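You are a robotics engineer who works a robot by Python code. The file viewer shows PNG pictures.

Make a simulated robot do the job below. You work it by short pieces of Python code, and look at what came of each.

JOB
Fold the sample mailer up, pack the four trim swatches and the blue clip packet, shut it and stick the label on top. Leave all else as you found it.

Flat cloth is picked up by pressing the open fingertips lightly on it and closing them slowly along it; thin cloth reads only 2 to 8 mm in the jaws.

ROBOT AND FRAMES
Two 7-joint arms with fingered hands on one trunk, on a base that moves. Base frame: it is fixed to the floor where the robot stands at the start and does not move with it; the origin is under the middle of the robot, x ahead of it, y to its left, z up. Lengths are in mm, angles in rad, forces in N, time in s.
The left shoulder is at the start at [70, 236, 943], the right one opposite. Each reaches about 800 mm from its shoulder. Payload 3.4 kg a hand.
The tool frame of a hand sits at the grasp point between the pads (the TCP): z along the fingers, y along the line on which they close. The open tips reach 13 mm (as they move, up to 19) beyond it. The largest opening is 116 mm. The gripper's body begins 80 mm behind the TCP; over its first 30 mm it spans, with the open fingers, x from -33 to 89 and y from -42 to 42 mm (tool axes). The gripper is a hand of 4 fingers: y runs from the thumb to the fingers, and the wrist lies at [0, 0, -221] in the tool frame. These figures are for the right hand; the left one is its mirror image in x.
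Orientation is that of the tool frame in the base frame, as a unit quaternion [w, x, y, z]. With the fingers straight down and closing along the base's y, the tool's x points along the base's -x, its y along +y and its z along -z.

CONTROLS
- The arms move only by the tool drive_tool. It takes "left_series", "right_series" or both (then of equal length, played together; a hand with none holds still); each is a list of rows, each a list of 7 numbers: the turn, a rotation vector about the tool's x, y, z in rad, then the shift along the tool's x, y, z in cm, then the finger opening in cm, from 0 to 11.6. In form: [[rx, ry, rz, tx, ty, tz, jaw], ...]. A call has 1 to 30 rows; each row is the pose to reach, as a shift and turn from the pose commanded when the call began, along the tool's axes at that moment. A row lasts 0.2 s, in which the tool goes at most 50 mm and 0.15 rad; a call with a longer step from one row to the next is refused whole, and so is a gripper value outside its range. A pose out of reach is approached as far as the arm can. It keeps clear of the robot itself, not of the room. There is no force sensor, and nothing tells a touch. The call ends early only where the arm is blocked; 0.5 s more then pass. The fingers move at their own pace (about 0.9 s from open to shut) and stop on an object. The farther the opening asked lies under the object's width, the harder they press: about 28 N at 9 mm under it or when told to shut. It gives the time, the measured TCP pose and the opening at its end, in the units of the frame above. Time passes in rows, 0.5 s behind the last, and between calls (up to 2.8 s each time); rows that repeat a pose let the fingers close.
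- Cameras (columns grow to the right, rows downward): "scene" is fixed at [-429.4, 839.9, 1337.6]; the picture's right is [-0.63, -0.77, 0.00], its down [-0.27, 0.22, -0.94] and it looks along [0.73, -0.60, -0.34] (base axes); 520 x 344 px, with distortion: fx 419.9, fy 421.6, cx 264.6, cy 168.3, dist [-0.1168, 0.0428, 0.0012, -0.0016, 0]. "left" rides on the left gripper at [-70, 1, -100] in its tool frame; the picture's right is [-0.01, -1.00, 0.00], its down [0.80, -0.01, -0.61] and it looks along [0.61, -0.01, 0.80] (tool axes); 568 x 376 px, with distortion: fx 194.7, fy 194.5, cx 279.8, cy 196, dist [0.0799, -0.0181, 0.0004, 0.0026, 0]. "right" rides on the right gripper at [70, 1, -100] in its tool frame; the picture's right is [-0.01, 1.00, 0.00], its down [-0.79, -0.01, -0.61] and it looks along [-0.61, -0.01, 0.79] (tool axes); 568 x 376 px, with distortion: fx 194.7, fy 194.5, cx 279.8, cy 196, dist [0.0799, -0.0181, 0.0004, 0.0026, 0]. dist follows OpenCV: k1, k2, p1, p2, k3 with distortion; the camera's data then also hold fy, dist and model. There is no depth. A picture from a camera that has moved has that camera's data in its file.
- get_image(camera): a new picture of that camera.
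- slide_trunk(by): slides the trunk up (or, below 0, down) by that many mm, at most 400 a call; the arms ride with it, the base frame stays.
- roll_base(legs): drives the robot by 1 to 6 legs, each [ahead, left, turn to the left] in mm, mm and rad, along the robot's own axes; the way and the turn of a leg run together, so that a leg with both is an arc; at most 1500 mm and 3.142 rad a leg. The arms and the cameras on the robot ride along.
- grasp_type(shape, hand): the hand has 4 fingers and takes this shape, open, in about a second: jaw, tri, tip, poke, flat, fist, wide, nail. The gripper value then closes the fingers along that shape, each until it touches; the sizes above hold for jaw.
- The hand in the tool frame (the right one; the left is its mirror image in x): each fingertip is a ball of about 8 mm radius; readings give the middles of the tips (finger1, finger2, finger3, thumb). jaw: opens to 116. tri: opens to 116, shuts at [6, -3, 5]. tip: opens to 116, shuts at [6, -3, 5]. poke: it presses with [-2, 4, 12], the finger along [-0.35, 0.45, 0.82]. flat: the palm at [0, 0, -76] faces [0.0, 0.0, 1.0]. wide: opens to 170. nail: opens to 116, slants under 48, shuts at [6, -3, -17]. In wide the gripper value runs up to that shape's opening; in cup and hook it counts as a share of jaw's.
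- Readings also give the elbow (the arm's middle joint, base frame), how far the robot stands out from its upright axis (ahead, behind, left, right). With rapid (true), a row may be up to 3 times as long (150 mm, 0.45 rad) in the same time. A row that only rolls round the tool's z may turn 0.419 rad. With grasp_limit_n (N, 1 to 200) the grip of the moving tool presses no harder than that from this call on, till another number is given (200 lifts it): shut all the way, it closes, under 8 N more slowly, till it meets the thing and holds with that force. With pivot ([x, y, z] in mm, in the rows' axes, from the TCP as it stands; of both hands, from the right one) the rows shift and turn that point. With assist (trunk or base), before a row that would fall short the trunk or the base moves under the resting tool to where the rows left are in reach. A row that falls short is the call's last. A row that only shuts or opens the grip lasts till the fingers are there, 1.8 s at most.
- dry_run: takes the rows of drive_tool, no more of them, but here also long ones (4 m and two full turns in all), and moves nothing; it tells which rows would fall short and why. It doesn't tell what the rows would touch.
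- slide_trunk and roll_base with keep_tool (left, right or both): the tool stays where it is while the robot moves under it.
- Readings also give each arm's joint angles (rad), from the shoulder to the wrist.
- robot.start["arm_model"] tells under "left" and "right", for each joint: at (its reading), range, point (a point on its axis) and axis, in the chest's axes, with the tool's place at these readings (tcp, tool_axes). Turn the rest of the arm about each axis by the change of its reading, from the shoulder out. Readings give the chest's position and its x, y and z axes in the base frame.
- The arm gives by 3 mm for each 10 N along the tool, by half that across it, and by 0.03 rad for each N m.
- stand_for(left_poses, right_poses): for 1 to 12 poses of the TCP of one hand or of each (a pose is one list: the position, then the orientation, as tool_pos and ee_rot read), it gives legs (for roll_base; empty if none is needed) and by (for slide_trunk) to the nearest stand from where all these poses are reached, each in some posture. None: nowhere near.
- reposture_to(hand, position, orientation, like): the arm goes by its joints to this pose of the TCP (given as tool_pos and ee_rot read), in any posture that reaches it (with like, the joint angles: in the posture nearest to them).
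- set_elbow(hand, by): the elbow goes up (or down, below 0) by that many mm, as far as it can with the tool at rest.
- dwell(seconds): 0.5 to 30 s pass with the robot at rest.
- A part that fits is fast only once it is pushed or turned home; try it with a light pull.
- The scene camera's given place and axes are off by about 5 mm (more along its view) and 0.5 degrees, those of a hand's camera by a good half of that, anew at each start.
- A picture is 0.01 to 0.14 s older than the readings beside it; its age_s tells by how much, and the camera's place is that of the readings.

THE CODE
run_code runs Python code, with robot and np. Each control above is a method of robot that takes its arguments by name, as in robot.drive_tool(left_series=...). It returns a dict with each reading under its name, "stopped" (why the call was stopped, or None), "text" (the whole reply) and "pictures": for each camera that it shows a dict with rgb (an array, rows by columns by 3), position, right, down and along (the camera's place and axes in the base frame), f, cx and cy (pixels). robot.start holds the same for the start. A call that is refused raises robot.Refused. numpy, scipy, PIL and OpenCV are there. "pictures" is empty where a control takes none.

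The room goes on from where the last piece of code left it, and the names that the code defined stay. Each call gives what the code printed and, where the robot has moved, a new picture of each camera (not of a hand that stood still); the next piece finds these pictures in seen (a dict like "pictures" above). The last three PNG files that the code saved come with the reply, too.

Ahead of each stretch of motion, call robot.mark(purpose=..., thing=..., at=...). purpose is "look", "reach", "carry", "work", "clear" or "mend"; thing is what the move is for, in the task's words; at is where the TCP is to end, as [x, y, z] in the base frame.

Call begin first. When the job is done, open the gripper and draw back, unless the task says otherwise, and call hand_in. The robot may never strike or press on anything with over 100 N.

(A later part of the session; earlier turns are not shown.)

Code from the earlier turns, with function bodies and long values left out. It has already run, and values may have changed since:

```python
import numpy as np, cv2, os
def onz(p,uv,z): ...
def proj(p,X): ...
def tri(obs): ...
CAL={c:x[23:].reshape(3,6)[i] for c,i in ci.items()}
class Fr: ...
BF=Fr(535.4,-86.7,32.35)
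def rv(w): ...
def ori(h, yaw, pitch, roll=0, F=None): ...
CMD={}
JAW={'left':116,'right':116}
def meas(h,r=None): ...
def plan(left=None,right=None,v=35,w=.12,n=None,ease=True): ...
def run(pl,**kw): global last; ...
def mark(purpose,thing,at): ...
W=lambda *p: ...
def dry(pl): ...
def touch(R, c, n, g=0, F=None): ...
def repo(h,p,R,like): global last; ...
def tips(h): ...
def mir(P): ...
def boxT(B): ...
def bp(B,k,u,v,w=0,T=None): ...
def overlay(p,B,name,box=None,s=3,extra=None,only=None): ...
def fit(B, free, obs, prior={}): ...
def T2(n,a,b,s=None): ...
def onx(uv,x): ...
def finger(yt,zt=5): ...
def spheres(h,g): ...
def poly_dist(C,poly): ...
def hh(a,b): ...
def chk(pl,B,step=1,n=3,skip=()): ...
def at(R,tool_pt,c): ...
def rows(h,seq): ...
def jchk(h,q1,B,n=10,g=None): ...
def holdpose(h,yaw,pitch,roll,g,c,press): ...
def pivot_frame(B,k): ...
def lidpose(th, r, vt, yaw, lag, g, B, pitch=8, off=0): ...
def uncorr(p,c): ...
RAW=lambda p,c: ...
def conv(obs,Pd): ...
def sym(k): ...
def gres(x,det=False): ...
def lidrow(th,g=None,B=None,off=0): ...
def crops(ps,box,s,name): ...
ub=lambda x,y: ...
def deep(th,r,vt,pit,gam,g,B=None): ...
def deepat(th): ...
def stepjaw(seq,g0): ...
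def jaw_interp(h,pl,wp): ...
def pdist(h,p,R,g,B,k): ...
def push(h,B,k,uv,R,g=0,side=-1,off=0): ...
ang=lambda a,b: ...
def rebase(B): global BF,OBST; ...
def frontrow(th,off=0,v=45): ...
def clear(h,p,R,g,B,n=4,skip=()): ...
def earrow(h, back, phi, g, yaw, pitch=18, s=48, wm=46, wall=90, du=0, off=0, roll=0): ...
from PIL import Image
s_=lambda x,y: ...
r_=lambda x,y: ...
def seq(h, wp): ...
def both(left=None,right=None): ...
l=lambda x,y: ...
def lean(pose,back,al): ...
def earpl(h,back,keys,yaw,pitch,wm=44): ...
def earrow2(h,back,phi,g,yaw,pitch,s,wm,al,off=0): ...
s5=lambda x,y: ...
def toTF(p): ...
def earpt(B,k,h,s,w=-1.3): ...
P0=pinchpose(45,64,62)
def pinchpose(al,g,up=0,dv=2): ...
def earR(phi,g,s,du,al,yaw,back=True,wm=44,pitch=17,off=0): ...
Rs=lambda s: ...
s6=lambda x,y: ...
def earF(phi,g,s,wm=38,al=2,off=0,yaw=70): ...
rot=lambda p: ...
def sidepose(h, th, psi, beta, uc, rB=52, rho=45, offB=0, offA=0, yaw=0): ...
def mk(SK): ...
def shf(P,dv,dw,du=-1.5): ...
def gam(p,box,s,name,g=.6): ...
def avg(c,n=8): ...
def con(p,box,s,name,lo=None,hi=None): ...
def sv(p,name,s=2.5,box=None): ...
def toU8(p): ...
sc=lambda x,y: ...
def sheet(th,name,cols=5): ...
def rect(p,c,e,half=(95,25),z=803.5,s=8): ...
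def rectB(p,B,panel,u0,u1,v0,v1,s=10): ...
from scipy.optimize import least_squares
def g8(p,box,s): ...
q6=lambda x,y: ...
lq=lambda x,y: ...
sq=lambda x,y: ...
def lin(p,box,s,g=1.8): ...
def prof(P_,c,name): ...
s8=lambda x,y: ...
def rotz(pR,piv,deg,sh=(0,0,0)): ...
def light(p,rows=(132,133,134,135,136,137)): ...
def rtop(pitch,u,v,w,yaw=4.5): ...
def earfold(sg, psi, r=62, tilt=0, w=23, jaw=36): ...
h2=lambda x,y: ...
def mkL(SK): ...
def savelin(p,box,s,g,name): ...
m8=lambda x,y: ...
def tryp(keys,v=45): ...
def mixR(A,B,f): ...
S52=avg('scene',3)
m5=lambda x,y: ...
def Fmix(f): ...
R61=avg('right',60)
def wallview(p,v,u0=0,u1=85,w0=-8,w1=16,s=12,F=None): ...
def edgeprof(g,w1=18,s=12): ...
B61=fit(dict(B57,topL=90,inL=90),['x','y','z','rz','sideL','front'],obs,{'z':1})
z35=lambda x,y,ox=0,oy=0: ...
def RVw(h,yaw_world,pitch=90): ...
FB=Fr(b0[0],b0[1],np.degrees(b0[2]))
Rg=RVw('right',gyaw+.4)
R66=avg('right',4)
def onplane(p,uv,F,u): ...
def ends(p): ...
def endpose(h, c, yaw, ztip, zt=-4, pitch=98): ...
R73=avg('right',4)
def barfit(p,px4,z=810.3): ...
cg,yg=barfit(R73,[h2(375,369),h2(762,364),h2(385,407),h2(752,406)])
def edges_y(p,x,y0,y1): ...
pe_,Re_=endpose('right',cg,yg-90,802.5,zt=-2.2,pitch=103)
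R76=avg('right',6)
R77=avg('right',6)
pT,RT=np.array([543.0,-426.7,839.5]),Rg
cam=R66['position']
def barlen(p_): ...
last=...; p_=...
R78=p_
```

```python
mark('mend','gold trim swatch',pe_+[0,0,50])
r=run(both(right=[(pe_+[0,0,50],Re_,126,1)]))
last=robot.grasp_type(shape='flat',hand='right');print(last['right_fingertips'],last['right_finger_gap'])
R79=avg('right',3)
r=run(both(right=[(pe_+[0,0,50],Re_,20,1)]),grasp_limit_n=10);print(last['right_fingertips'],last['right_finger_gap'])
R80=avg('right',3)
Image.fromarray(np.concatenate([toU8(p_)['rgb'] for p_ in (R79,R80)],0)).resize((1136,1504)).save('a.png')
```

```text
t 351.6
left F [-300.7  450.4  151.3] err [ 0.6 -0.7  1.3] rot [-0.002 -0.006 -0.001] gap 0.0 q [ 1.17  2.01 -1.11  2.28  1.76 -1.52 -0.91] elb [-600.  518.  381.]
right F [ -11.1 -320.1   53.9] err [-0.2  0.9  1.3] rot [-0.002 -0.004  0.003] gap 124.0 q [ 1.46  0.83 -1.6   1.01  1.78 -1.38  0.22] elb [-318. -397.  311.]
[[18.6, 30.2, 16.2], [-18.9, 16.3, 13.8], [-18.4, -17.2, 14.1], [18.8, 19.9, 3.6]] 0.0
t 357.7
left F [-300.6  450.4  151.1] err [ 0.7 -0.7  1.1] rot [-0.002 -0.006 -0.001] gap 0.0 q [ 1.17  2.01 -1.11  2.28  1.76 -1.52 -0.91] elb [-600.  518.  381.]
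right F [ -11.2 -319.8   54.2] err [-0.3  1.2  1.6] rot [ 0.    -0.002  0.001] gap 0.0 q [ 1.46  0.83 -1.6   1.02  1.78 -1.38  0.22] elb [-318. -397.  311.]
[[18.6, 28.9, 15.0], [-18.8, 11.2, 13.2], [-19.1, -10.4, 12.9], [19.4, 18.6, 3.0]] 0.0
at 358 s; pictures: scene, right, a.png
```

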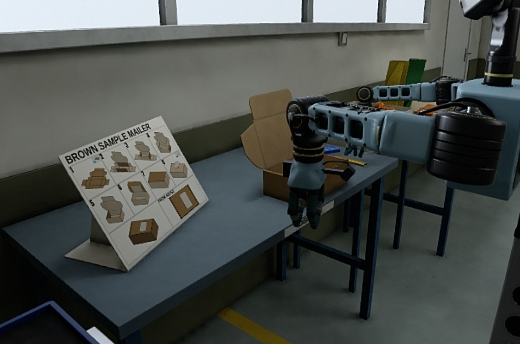

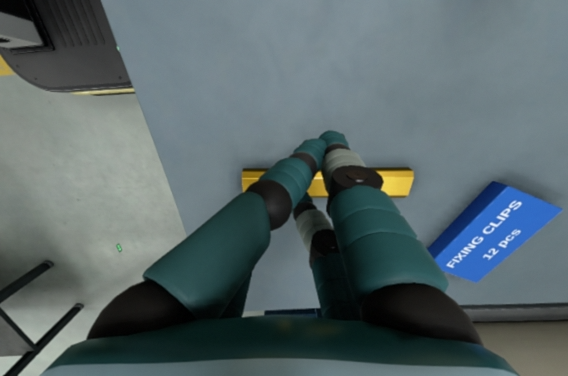

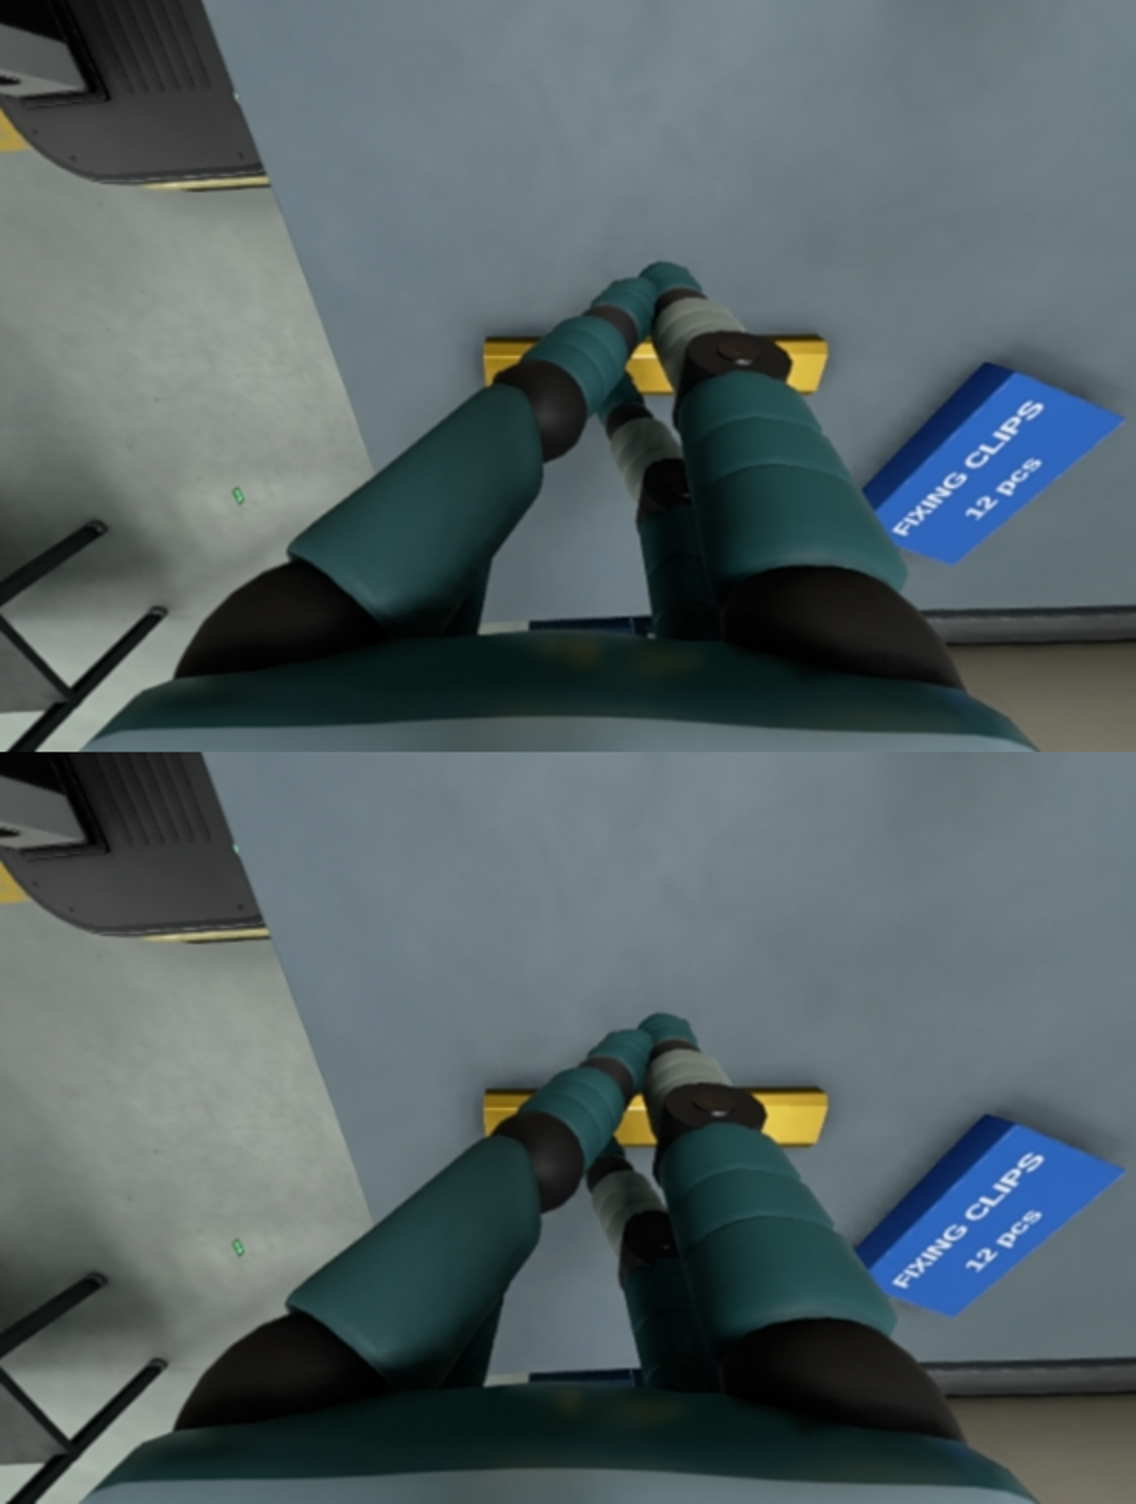

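```python
savelin(R80,(230,155,430,210),7,1.5,'a.png')
# camera position in the hand from the fingertip balls (picture R66)
z8=lambda x,y:np.array([215+(x+.5)/8-.5,145+(y+.5)/8-.5])
tp=np.array([[18.9,24.8,-16.6],[-19,24.8,-16.6],[-19,-24.8,-16.6],[18.9,-24.8,-16.6]]);px_=[z8(945,207),z8(857,645),z8(197,652),z8(110,215)]
print(CAL)
pm=R66['position']-Rg@np.array([72,-.3,-96])
def rs(x):
    q_=dict(R66);q_['position']=pm+Rg@x;return np.ravel([proj(q_,pm+Rg@t_)[0]-u_ for t_,u_ in zip(tp,px_)])
s_=least_squares(rs,[70,0,-98]);print(s_.x,s_.fun.round(1))
```

```text
{'left': array([-0.00055028, -0.00114681,  0.00554713,  3.68337564,  0.64549319, -4.25405899]), 'right': array([ 0.01204292,  0.0055156 , -0.00251143, -1.02662939, -0.86475533,  2.14596722]), 'scene': array([-0.0047248 ,  0.00163966, -0.00015434, -3.8510138 , -1.77948951, -8.83067738])}
[ 67.52246434   0.74717636 -97.32309397] [-0.5  0.   0.6  0.3  0.1 -0.2 -0.1 -0.1]
at 358 s; pictures: a.png
```

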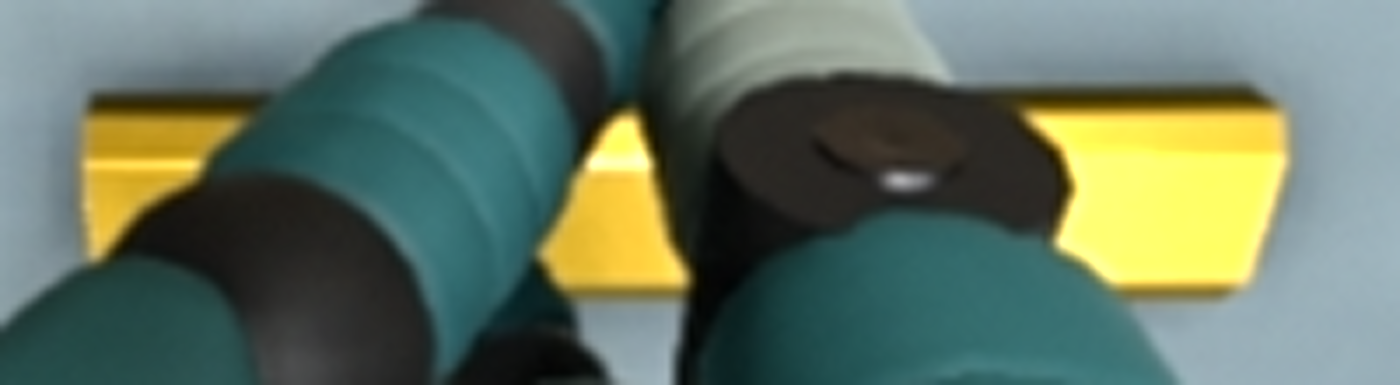

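```python
def hc(p,h='right'):
    # camera place corrected against the fingertips
    q=dict(p);d=np.array(p['down']);a=np.array(p['along']);r_=np.array(p['right'])
    if h=='right': x=-.79*d-.61*a;z=-.61*d+.79*a;q['position']=np.array(p['position'])-4.5*x+1.0*r_-1.3*z
    return q
z7=lambda x,y:np.array([230+(x+.5)/7-.5,155+(y+.5)/7-.5])
cg,yg=barfit(hc(R80),[z7(83,163),z7(1286,152),z7(93,290),z7(1250,287)],z=810.5)
pf_,Rf_=endpose('right',cg,yg,832,zt=14,pitch=97)
mark('mend','gold trim swatch',pf_)
pl=plan(right=[(pf_,Rf_,116)],w=.143,ease=False)
if dry(pl): r=run(pl)
print(last['right_fingertips'],tips('right'),BF.l(cg))
R81=avg('right',4);sv(toU8(R81),'r.png',2)
```

```text
centre [ 578.7 -425.5  810.5] yaw 6.4 len 141.2 top width 16.9
rows 11 every row is in reach
t 361.1
left F [-300.6  450.5  151. ] err [ 0.7 -0.6  1. ] rot [-0.002 -0.006 -0.001] gap 0.0 q [ 1.17  2.01 -1.11  2.28  1.76 -1.53 -0.91] elb [-602.  516.  378.]
right F [   5.9 -345.9   46.8] err [0.1 0.  0.6] rot [-0.003 -0.012  0.005] gap 0.0 q [ 1.5   0.52 -1.7   0.56  1.69 -1.54 -1.47] elb [-273. -328.  308.]
[[18.6, 28.9, 15.0], [-18.7, 9.4, 13.2], [-18.7, -9.9, 13.8], [19.4, 18.6, 3.0]] [[ -11.9 -315.5   33.9]
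 [  23.7 -337.9   31.6]
 [  22.1 -357.1   31. ]
 [ -12.2 -325.8   45.9]] [  22.86519857 -347.33917495    8.5       ]
at 361 s; pictures: scene, right, r.png
```

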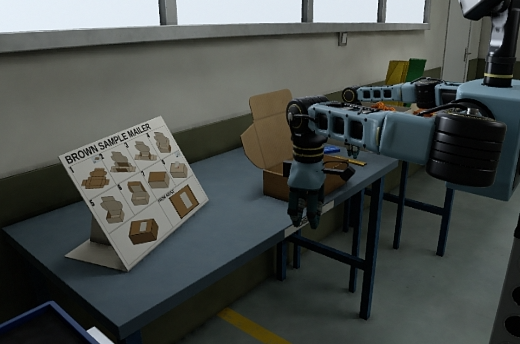

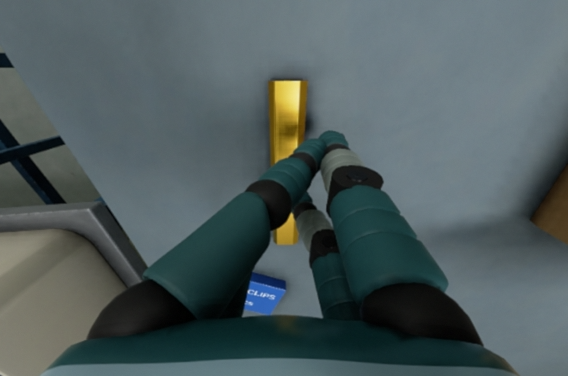

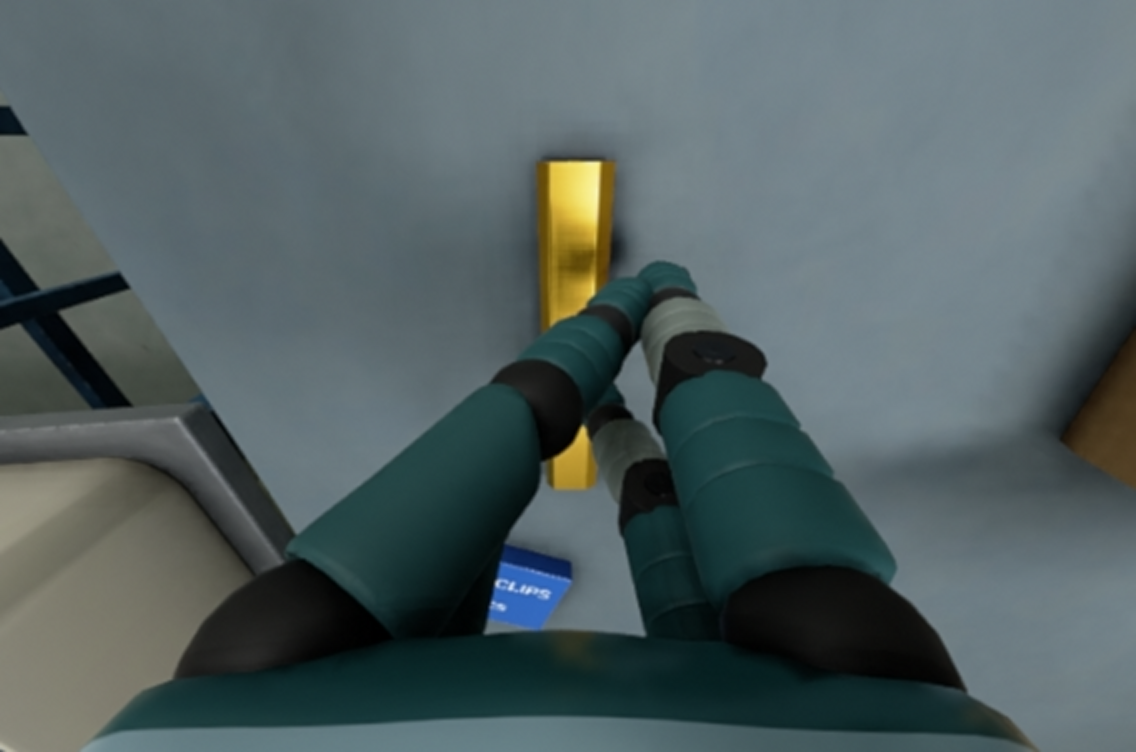

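```python
Rh=hc(R81)
cg,yg=barfit(Rh,[h2(551,161),h2(555,489),h2(602,161),h2(590,489)],z=810.5)
Fg=Fr(cg[0],cg[1],yg)
# table edge from the last pictures
for p_,px2 in((hc(R73),[(190,143),(410,620)]),(hc(R79),[(262,165),(372,470)])):
    print([ (Fg.l(onz(p_,h2(*x),801)).round(1)[:2].tolist(),toTF(onz(p_,h2(*x),801))[0]) for x in px2])
print(toTF(Fg.w([-70.5,0,0])))
```

```text
centre [ 582.  -420.1  810.5] yaw 6.3 len 141.6 top width 15.8
[([-147.7, 69.5], np.float64(3.7)), ([-130.4, -169.1], np.float64(1.1))]
[([-147.5, 71.4], np.float64(4.1)), ([-138.0, -61.2], np.float64(2.5))]
[  74.9 -450.8    0. ]
at 361 s; pictures: none, as the robot has not moved
```

```python
Rg=RVw('right',yg);pg=Fg.w([-42.8,0,0]);pg[2]=811.5
mark('reach','gold trim swatch',pg)
last=robot.grasp_type(shape='jaw',hand='right');JAW['right']=116
r=run(both(right=[(pg+[0,0,24],Rg,34,2),(pg+[0,0,8],Rg,34,1),(pg,Rg,34,2)]),grasp_limit_n=200)
r=run(both(right=[(pg,Rg,0,1)]),grasp_limit_n=3);print(last['right_fingertips'],tips('right'))
pg2=pg+Fg.R@np.array([-125,0,0])
mark('carry','gold trim swatch: slide it to overhang the edge',pg2)
r=run(plan(right=[(pg2,Rg,0,18)]));print(last['right_fingertips'],tips('right'))
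R82=avg('right',4);sv(toU8(R82),'r.png',2)
```

```text
t 363.6
left F [-300.7  450.7  150.9] err [ 0.5 -0.3  0.9] rot [-0.002 -0.006 -0.001] gap 0.0 q [ 1.17  2.01 -1.11  2.28  1.76 -1.53 -0.91] elb [-602.  520.  378.]
right F [ -14.7 -338.9   11.6] err [0.8 0.2 2.1] rot [-0.005 -0.003  0.006] gap 36.7 q [ 1.46  0.79 -1.71  1.05  1.61 -1.34 -1.23] elb [-312. -389.  301.]
t 364.5
left F [-300.8  450.5  151. ] err [ 0.5 -0.5  1. ] rot [-0.002 -0.006 -0.001] gap 0.0 q [ 1.17  2.01 -1.11  2.28  1.76 -1.53 -0.91] elb [-602.  520.  378.]
right F [ -14.9 -338.9   11.6] err [0.6 0.2 2.1] rot [-0.005 -0.003  0.006] gap 26.5 q [ 1.46  0.78 -1.71  1.05  1.61 -1.34 -1.23] elb [-312. -389.  301.]
[[18.2, 17.6, 2.6], [-18.2, 19.5, 2.4], [-18.8, -18.1, 4.2], [18.7, -19.1, 3.7]] [[ -31.7 -320.     8.9]
 [   4.7 -320.9    9.2]
 [   2.4 -358.5    7.5]
 [ -35.1 -356.6    7.9]]
t 367.1
left F [-300.8  450.4  151.1] err [ 0.5 -0.6  1.1] rot [-0.002 -0.006 -0.001] gap 0.0 q [ 1.17  2.01 -1.11  2.28  1.75 -1.52 -0.91] elb [-604.  517.  376.]
right F [-141.  -328.4   10.6] err [-0.9  0.3  1.1] rot [-0.005 -0.003  0.006] gap 22.5 q [ 1.47  1.22 -1.76  1.78  1.47 -1.3  -0.92] elb [-403. -464.  318.]
[[19.4, 14.8, 2.9], [-19.2, 17.9, 3.7], [-18.8, -18.1, 4.2], [18.7, -16.5, 3.1]] [[-159.2 -312.1    7.6]
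 [-120.4 -312.     6.9]
 [-123.6 -347.9    6.5]
 [-160.9 -343.4    7.5]]
at 368 s; pictures: scene, right, r.png
```

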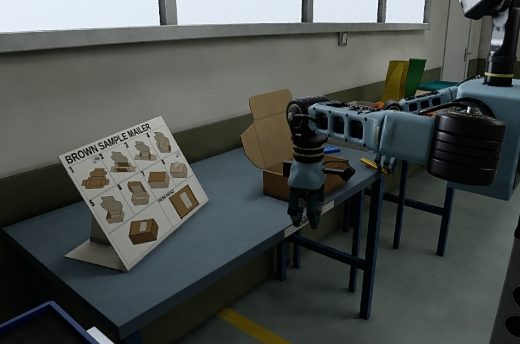

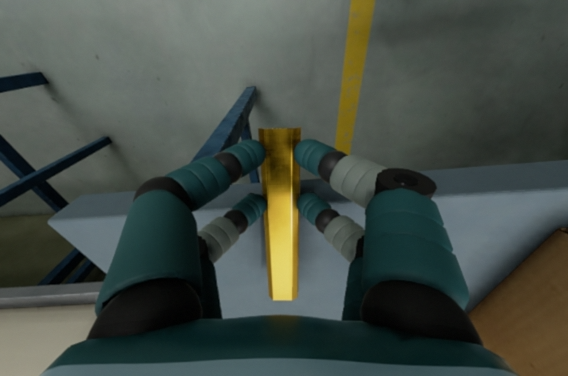

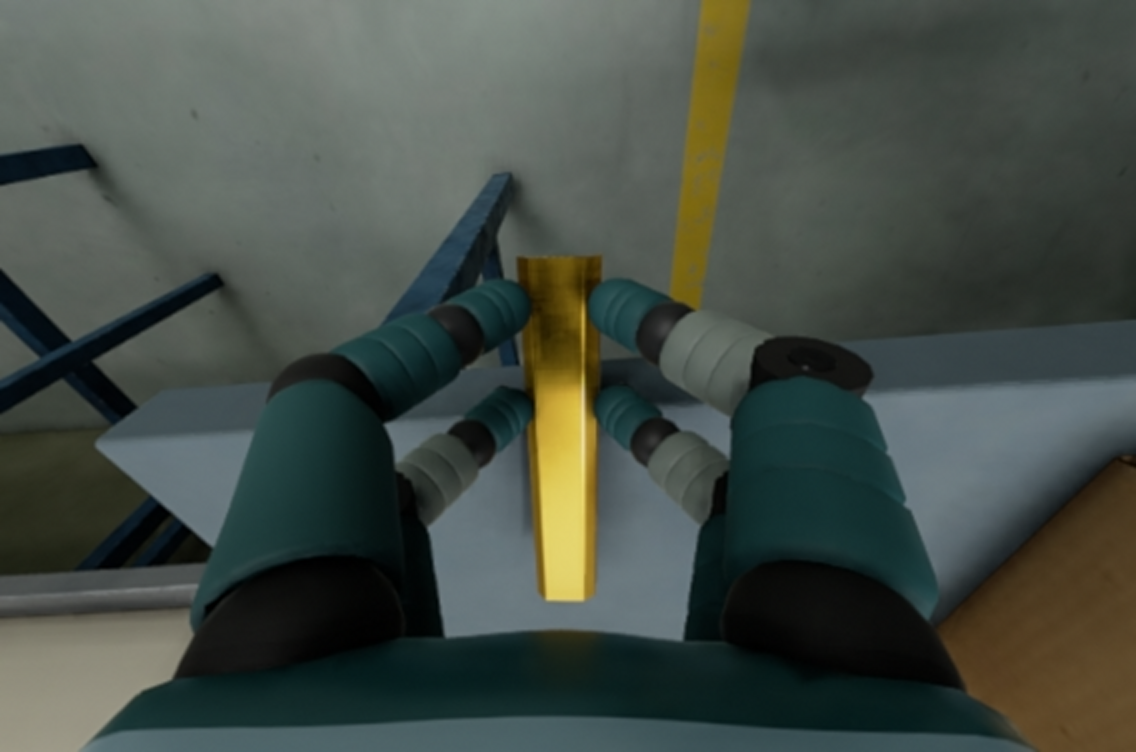

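```python
Rh=hc(R82);pT,RT=meas('right');Fh=Fr(pT[0],pT[1],yg)
print('near',Fh.l(onz(Rh,h2(560,257),810.5)).round(1),'far',Fh.l(onz(Rh,h2(567,601),810.5)).round(1))
print('edge',[Fh.l(onz(Rh,h2(*x),801)).round(1) for x in((250,430),(440,417),(690,402),(880,393))])
for nm,y_,xs_ in(('near',258,(518,602)),('far',596,(539,597))): print(nm,[round(float(np.linalg.norm(onz(Rh,h2(xs_[0],y_),z)-onz(Rh,h2(xs_[1],y_),z))),1) for z in(801,804,807,810,813,816)])
```

```text
near [-29.7   0.3   8.5] far [161.1   2.4   8.5]
edge [array([  39.8, -117.5,   -1. ]), array([ 33.8, -45.7,  -1. ]), array([26.8, 46.9, -1. ]), array([ 22.8, 109.4,  -1. ])]
near [23.6, 23.0, 22.3, 21.7, 21.0, 20.4]
far [34.4, 33.5, 32.5, 31.6, 30.6, 29.7]
at 368 s; pictures: none, as the robot has not moved
```

```python
pg3=pg2+Fg.R@np.array([2,0,0]);pg3[2]=807.3
mark('reach','gold trim swatch',pg3)
r=run(both(right=[(pg2+[0,0,1],Rg,26,1),(pg2+[0,0,1],Rg,34,2),(pg3,Rg,34,3)]))
R83=avg('right',4);Rh=hc(R83);pT,RT=meas('right');Fh=Fr(pT[0],pT[1],yg);print(tips('right'))
e_=ends(R83) if False else None
sv(toU8(R83),'r.png',2)
```

```text
t 370.6
left F [-301.2  450.5  151.1] err [ 0.1 -0.6  1.1] rot [-0.002 -0.006 -0.001] gap 0.0 q [ 1.17  2.01 -1.11  2.28  1.75 -1.52 -0.91] elb [-604.  517.  376.]
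right F [-139.5 -328.5    7. ] err [-1.4  0.4  1.7] rot [-0.002 -0.002  0.006] gap 33.3 q [ 1.46  1.21 -1.76  1.76  1.47 -1.29 -0.93] elb [-401. -459.  314.]
[[-156.  -302.1    2.5]
 [-119.1 -306.7    3. ]
 [-123.1 -354.6    1.9]
 [-159.7 -351.2    2. ]]
at 371 s; pictures: scene, right, r.png
```

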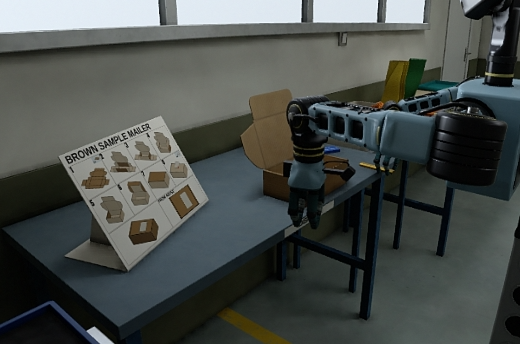

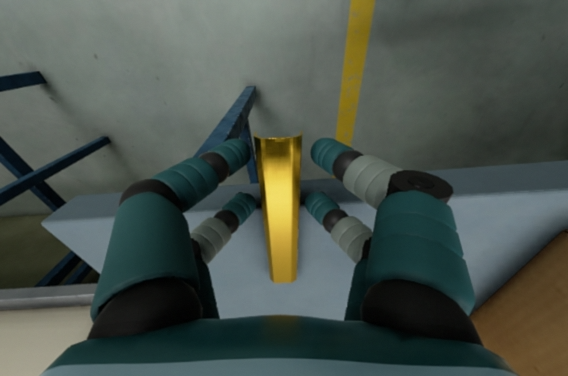

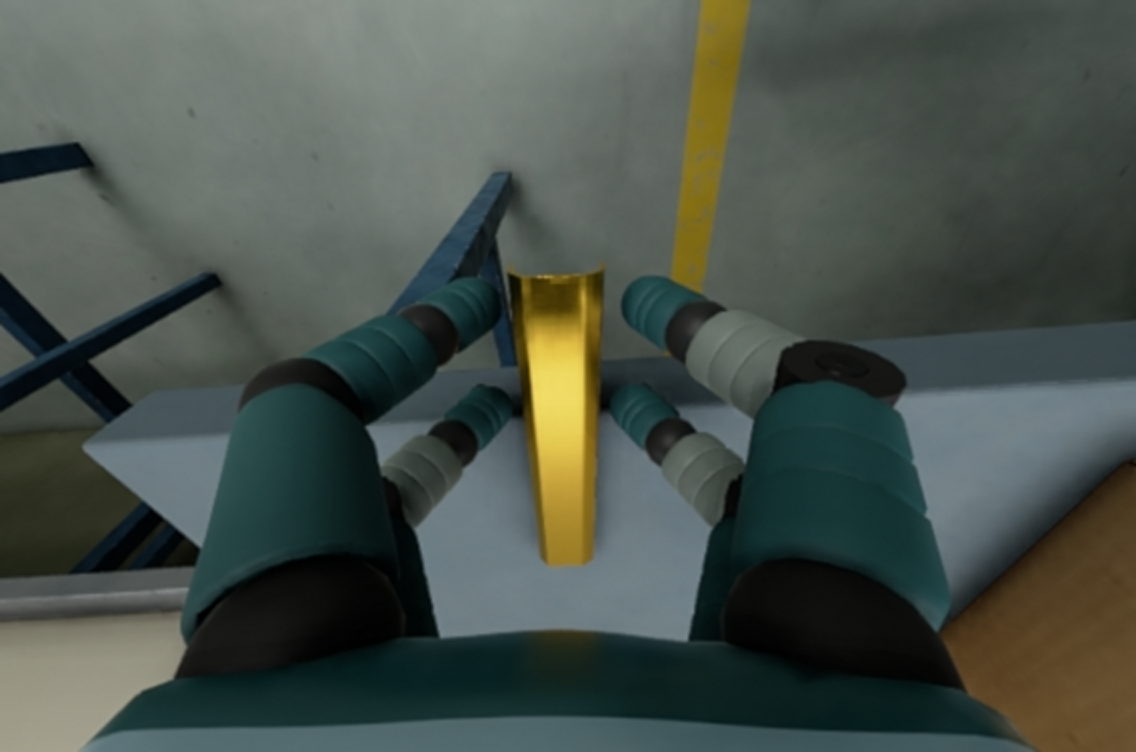

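```python
r=run(both(right=[(pg3,Rg,0,1)]),grasp_limit_n=8);print(last['right_fingertips'],tips('right'))
R84=avg('right',3)
pg4=pg3+Fg.R@np.array([0,0,8])
mark('carry','gold trim swatch',pg4+Fg.R@np.array([30,0,6]))
r=run(both(right=[(pg4,Rg,0,2),(pg4+Fg.R@np.array([30,0,6]),Rg,0,2)]));print(last['right_fingertips'],tips('right'))
R85=avg('right',3)
Image.fromarray(np.concatenate([np.array(lin(p_,(225,110,335,310),4,1.4)) for p_ in (R83,R84,R85)],1)).save('a.png')
```

```text
t 371.9
left F [-301.   450.7  151. ] err [ 0.3 -0.4  1. ] rot [-0.002 -0.006 -0.001] gap 0.0 q [ 1.17  2.   -1.11  2.28  1.75 -1.52 -0.91] elb [-602.  516.  379.]
right F [-137.9 -327.6    6.9] err [0.2 1.2 1.6] rot [-0.    -0.002  0.008] gap 20.4 q [ 1.46  1.21 -1.76  1.76  1.47 -1.29 -0.93] elb [-402. -459.  312.]
[[19.0, 18.8, 4.7], [-19.2, 20.2, 3.6], [-19.2, -17.2, 3.6], [19.5, -16.1, 5.0]] [[-155.4 -307.5    2.2]
 [-117.2 -309.     3.3]
 [-120.  -346.3    3.3]
 [-158.5 -342.2    1.9]]
t 373.3
left F [-301.   450.2  151.3] err [ 0.3 -0.9  1.3] rot [-0.002 -0.006 -0.001] gap 0.0 q [ 1.17  2.01 -1.11  2.28  1.76 -1.52 -0.91] elb [-602.  517.  378.]
right F [-108.2 -331.5   19.4] err [ 0.  -0.2  0.1] rot [-0.002  0.     0.006] gap 20.9 q [ 1.47  1.13 -1.72  1.63  1.51 -1.33 -0.99] elb [-380. -450.  313.]
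[[19.0, 18.8, 4.7], [-19.2, 20.2, 3.6], [-19.2, -17.2, 3.6], [19.0, -18.6, 5.1]] [[-125.7 -311.3   14.7]
 [ -87.5 -312.9   15.8]
 [ -90.4 -350.2   15.8]
 [-128.6 -348.6   14.3]]
at 373 s; pictures: scene, right, a.png
```

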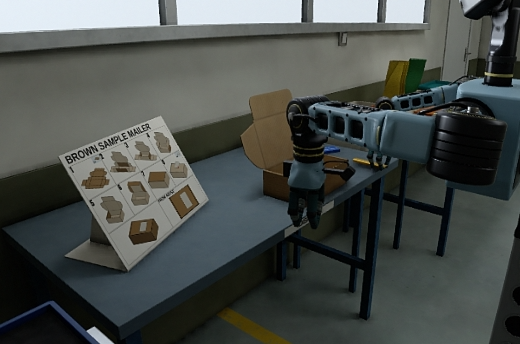

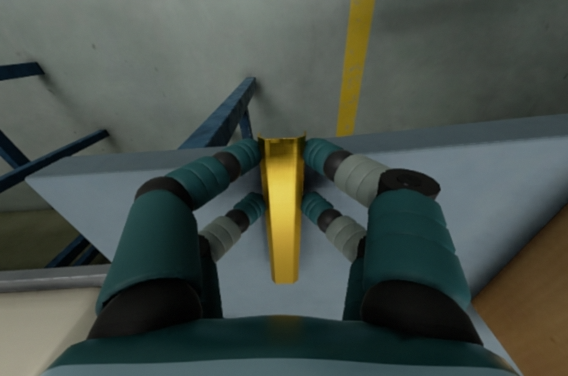

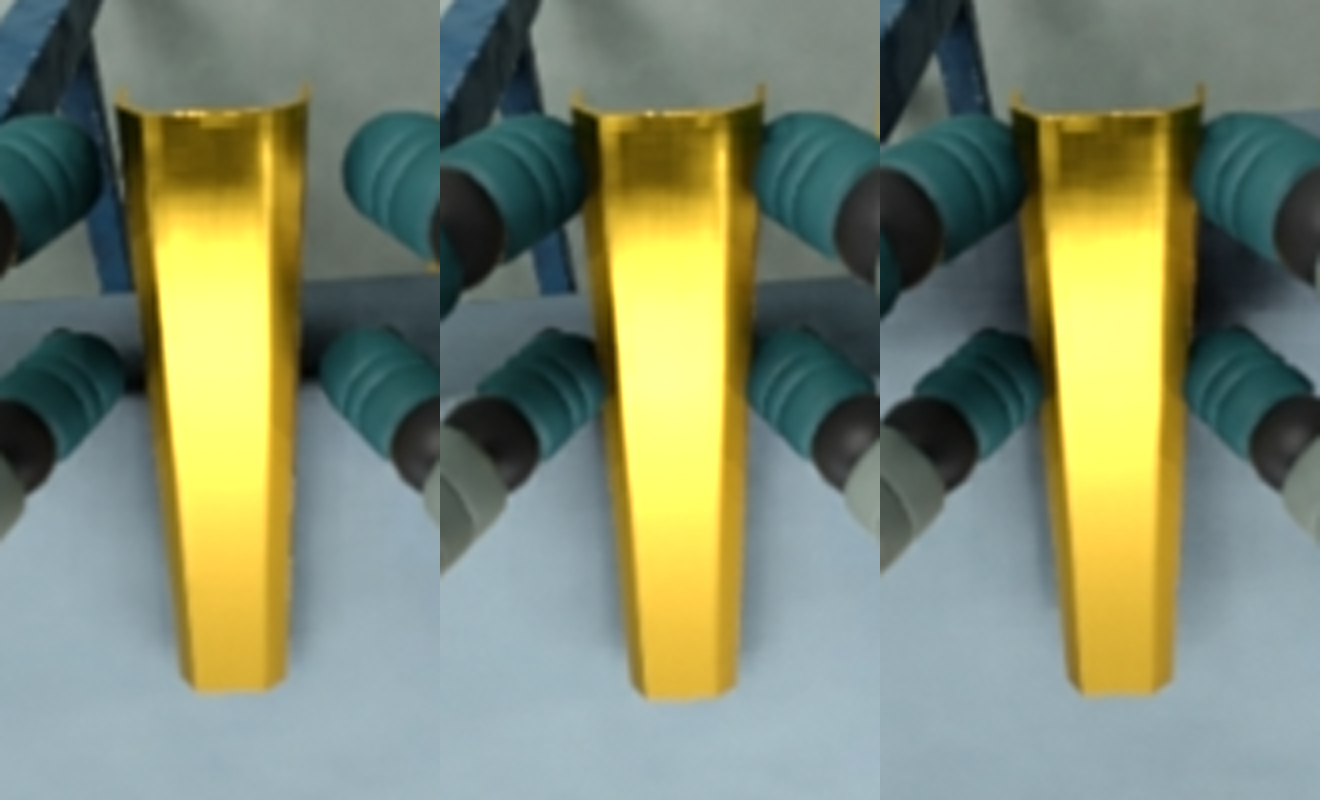

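```python
def tiltpose(h,yaw,tilt,F=None):
    # vertical hand, wrist leaning toward +v by tilt degrees
    F=F or BF;return rv(F.R@np.array([-np.radians(tilt),0,0]))@ori(h,yaw,90,180,F)
Rp=tiltpose('right',1,7)
pl=plan(right=[(W(-95,-315,60),Rg,0,22),(W(-62,-235,110),RVw('right',9),0,32),(W(-40,-120,114),tiltpose('right',1,4),0,32),(W(-36.5,-57,108),Rp,0,25)])
chk(pl,B61,3,2)
if dry(pl):
    mark('carry','gold trim swatch',W(-36.5,-67,17));r=run(pl)
print(last['right_fingertips'])
R86=avg('right',20);overlay(toU8(R86),B61,'r.png',s=2,only=['base','front','back','inL','inR','topL','topR']);sv(toU8(R86),'r2.png',2)
a1,g1=wallview(R86,122,u0=-85,u1=85,w0=-10,w1=18,s=6);Image.fromarray(a1).save('a.png')
```

```text
r 0 [-106. -330.   29.] [(6, 'gold', 'tipb+'), (16, 'table', 'tipb+')] hands 704
r 3 [ -82. -290.   85.] [(67, 'gold', 'tipb-'), (72, 'table', 'tipc+')] hands 670
r 6 [ -56. -205.  112.] [(54, 'sideR', 'midc+'), (54, 'topR', 'midc+')] hands 594
r 9 [ -39. -116.  114.] [(15, 'topR', 'tipb-'), (16, 'inR', 'tipb-')] hands 507
r 12 [-37. -57. 108.] [(22, 'front', 'tipc+'), (52, 'inR', 'disc-')] hands 447
rows 13 every row is in reach
t 376.5
left F [-300.6  450.8  150.8] err [ 0.6 -0.3  0.8] rot [-0.004 -0.004 -0.001] gap 0.0 q [ 1.16  2.01 -1.1   2.29  1.76 -1.52 -0.91] elb [-602.  513.  382.]
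right F [-37.4 -57.3 107.1] err [-0.9 -0.3 -0.9] rot [-0.001 -0.007  0.002] gap 21.2 q [ 1.63  0.24 -1.68  1.16  1.58 -1.6  -0.68] elb [-253. -251.  345.]
[[19.0, 18.8, 4.7], [-19.2, 20.2, 3.6], [-19.2, -17.2, 3.6], [18.1, -17.7, 4.4]]
at 377 s; pictures: scene, right, r.png, r2.png, a.png
```

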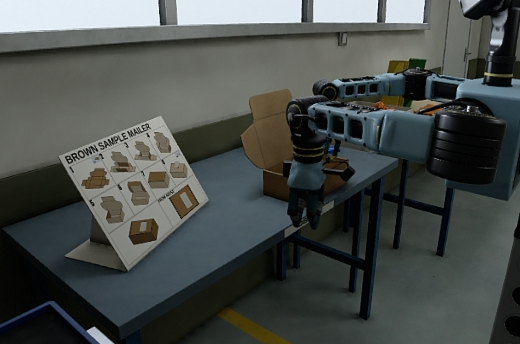

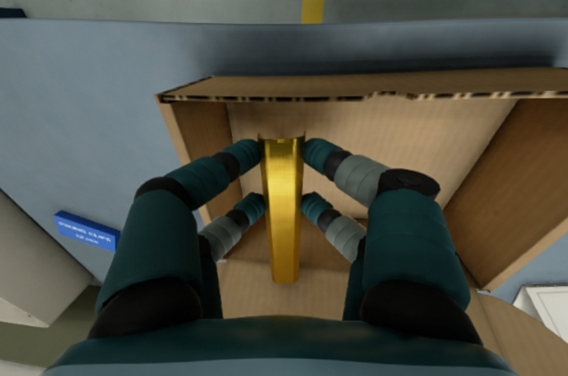

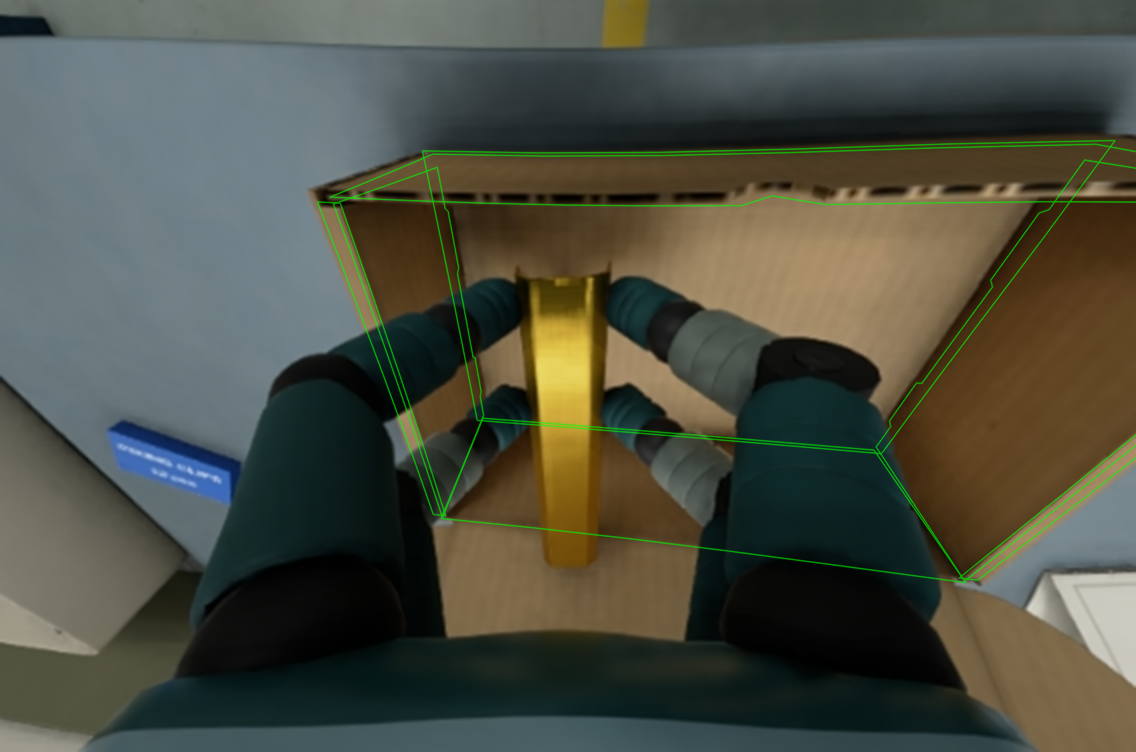

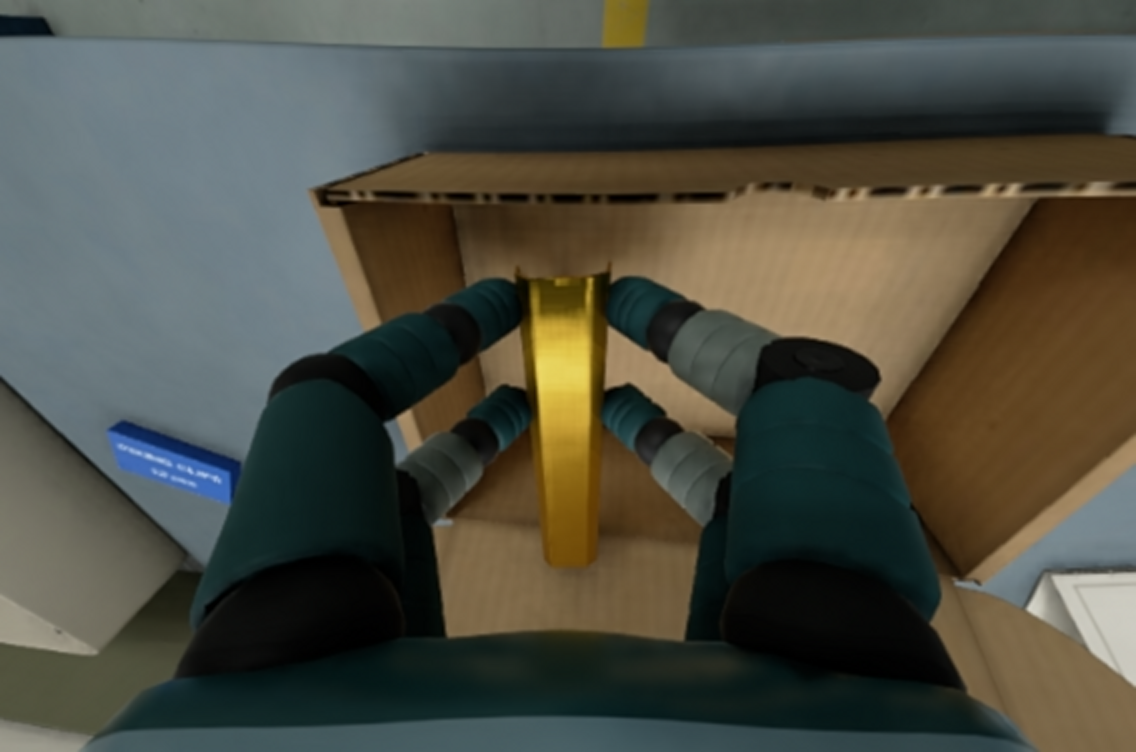

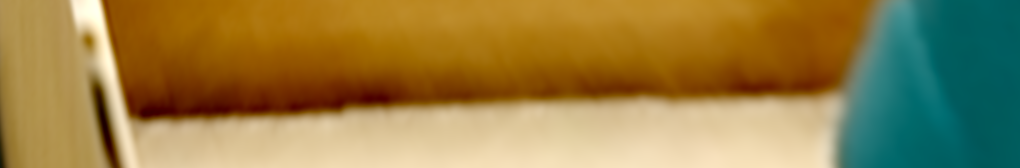

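```python
pd=W(-36.5,-65,17)
mark('carry','gold trim swatch',pd)
r=run(both(right=[(W(-36.5,-60,70),Rp,0,1),(W(-36.5,-64,32),Rp,0,2),(pd,Rp,0,2),(pd,Rp,0,1)]));print(tips('right'))
mark('clear','gold trim swatch',W(-36.5,-55,110))
r=run(both(right=[(pd,Rp,26,1),(pd+[0,0,1],Rp,31,1),(W(-36.5,-62,45),Rp,31,1),(W(-36.5,-58,80),Rp,31,1),(W(-36.5,-58,112),Rp,31,1)]))
R87=avg('right',4);sv(toU8(R87),'r.png',2)
S87=avg('scene',8);sv(toU8(S87),'s.png',6,(290,60,470,200))
```

```text
t 378.1
left F [-300.8  451.1  150.8] err [0.5 0.1 0.8] rot [-0.002 -0.006 -0.001] gap 0.0 q [ 1.16  2.01 -1.1   2.29  1.76 -1.52 -0.91] elb [-600.  519.  380.]
right F [-37.6 -63.2  16.1] err [-1.1  1.8 -0.9] rot [-0.001 -0.007  0.002] gap 22.0 q [ 1.47  0.23 -1.73  1.11  1.48 -1.46 -0.69] elb [-253. -249.  300.]
[[-57.  -45.3   9.5]
 [-18.8 -43.2  10.1]
 [-18.1 -80.3  14.7]
 [-55.4 -81.7  13.8]]
t 380.4
left F [-300.7  451.   150.7] err [ 0.6 -0.1  0.7] rot [-0.004 -0.004 -0.001] gap 0.0 q [ 1.19  2.   -1.13  2.29  1.75 -1.53 -0.91] elb [-604.  516.  380.]
right F [-36.4 -57.5 111.7] err [ 0.1  0.5 -0.3] rot [-0.001 -0.009  0.002] gap 31.2 q [ 1.62  0.24 -1.65  1.16  1.56 -1.62 -0.68] elb [-252. -253.  343.]
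at 380 s; pictures: scene, right, r.png, s.png
```

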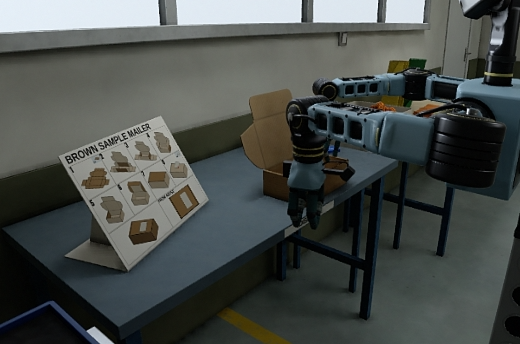

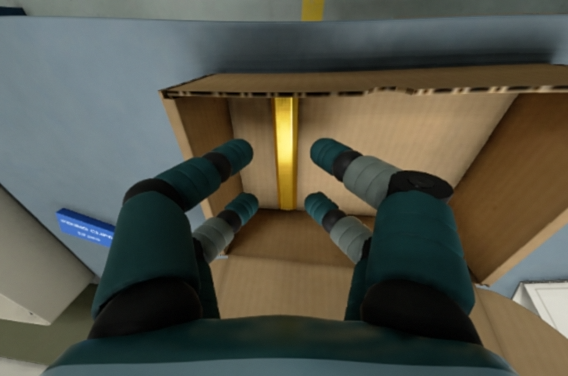

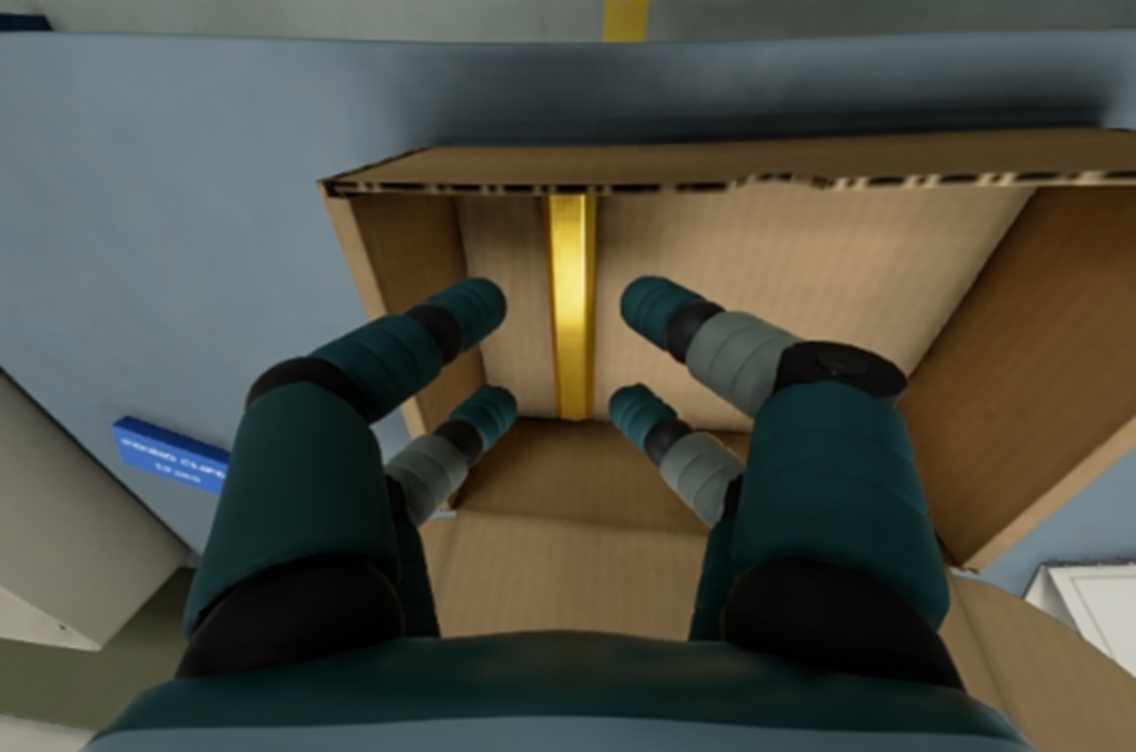

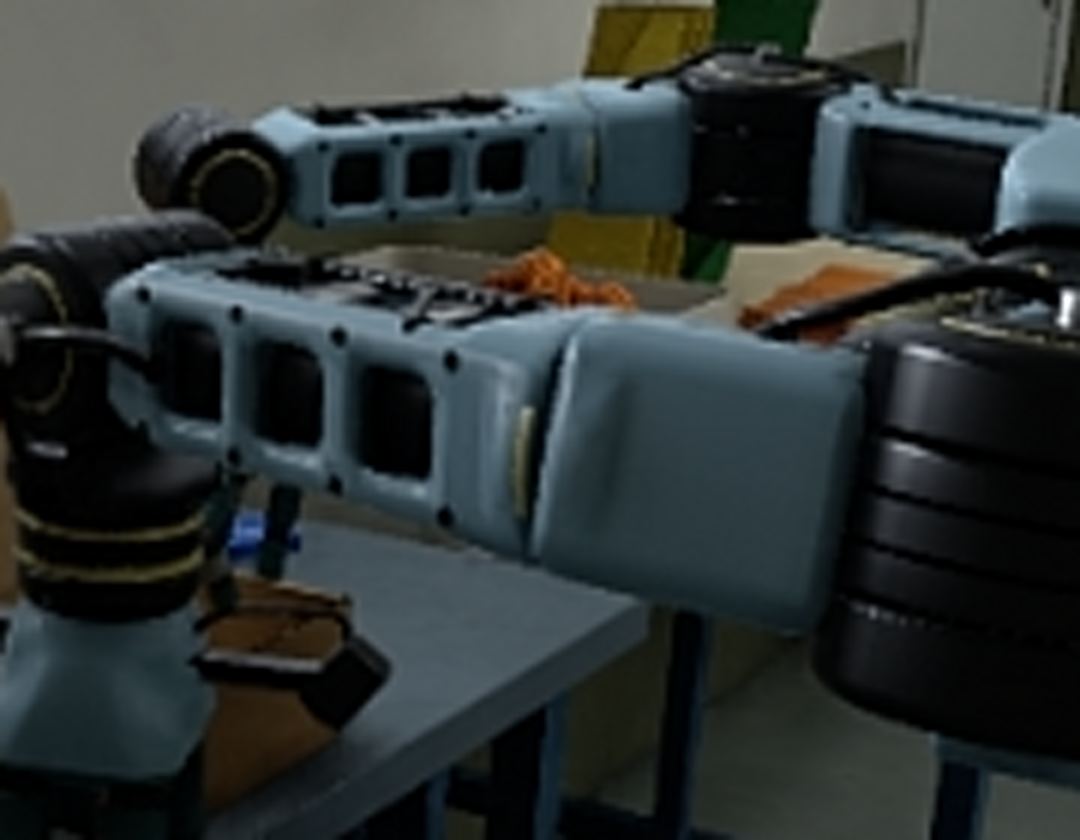

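```python
sv(toU8(S52),'s.png',6,(320,70,500,240))
print(type(P0),P0.keys() if isinstance(P0,dict) else None)
for nm,pp_,z in (('base front corner',(hc(R79),h2(265,186)),250),('base front corner',(hc(R79),h2(100,182)),250)):
    print(nm,FB.l(onz(*pp_,z)).round(0))
print('bin corner',tri([(R86,h2(95,655)),(R61,h2(73,722))]),tri([(R86,h2(185,570)),(R61,h2(172,592))]))
sv(toU8(R61),'r.png',2)
```

```text
<class 'tuple'> None
base front corner [ 121. -238. -552.]
base front corner [-123. -218. -552.]
bin corner (array([1079.2, -632.7,  874.2]), [0.5, 0.5]) (array([ 889.6, -501.4,  827.6]), [8.8, 8.8])
at 380 s; pictures: s.png, r.png
```

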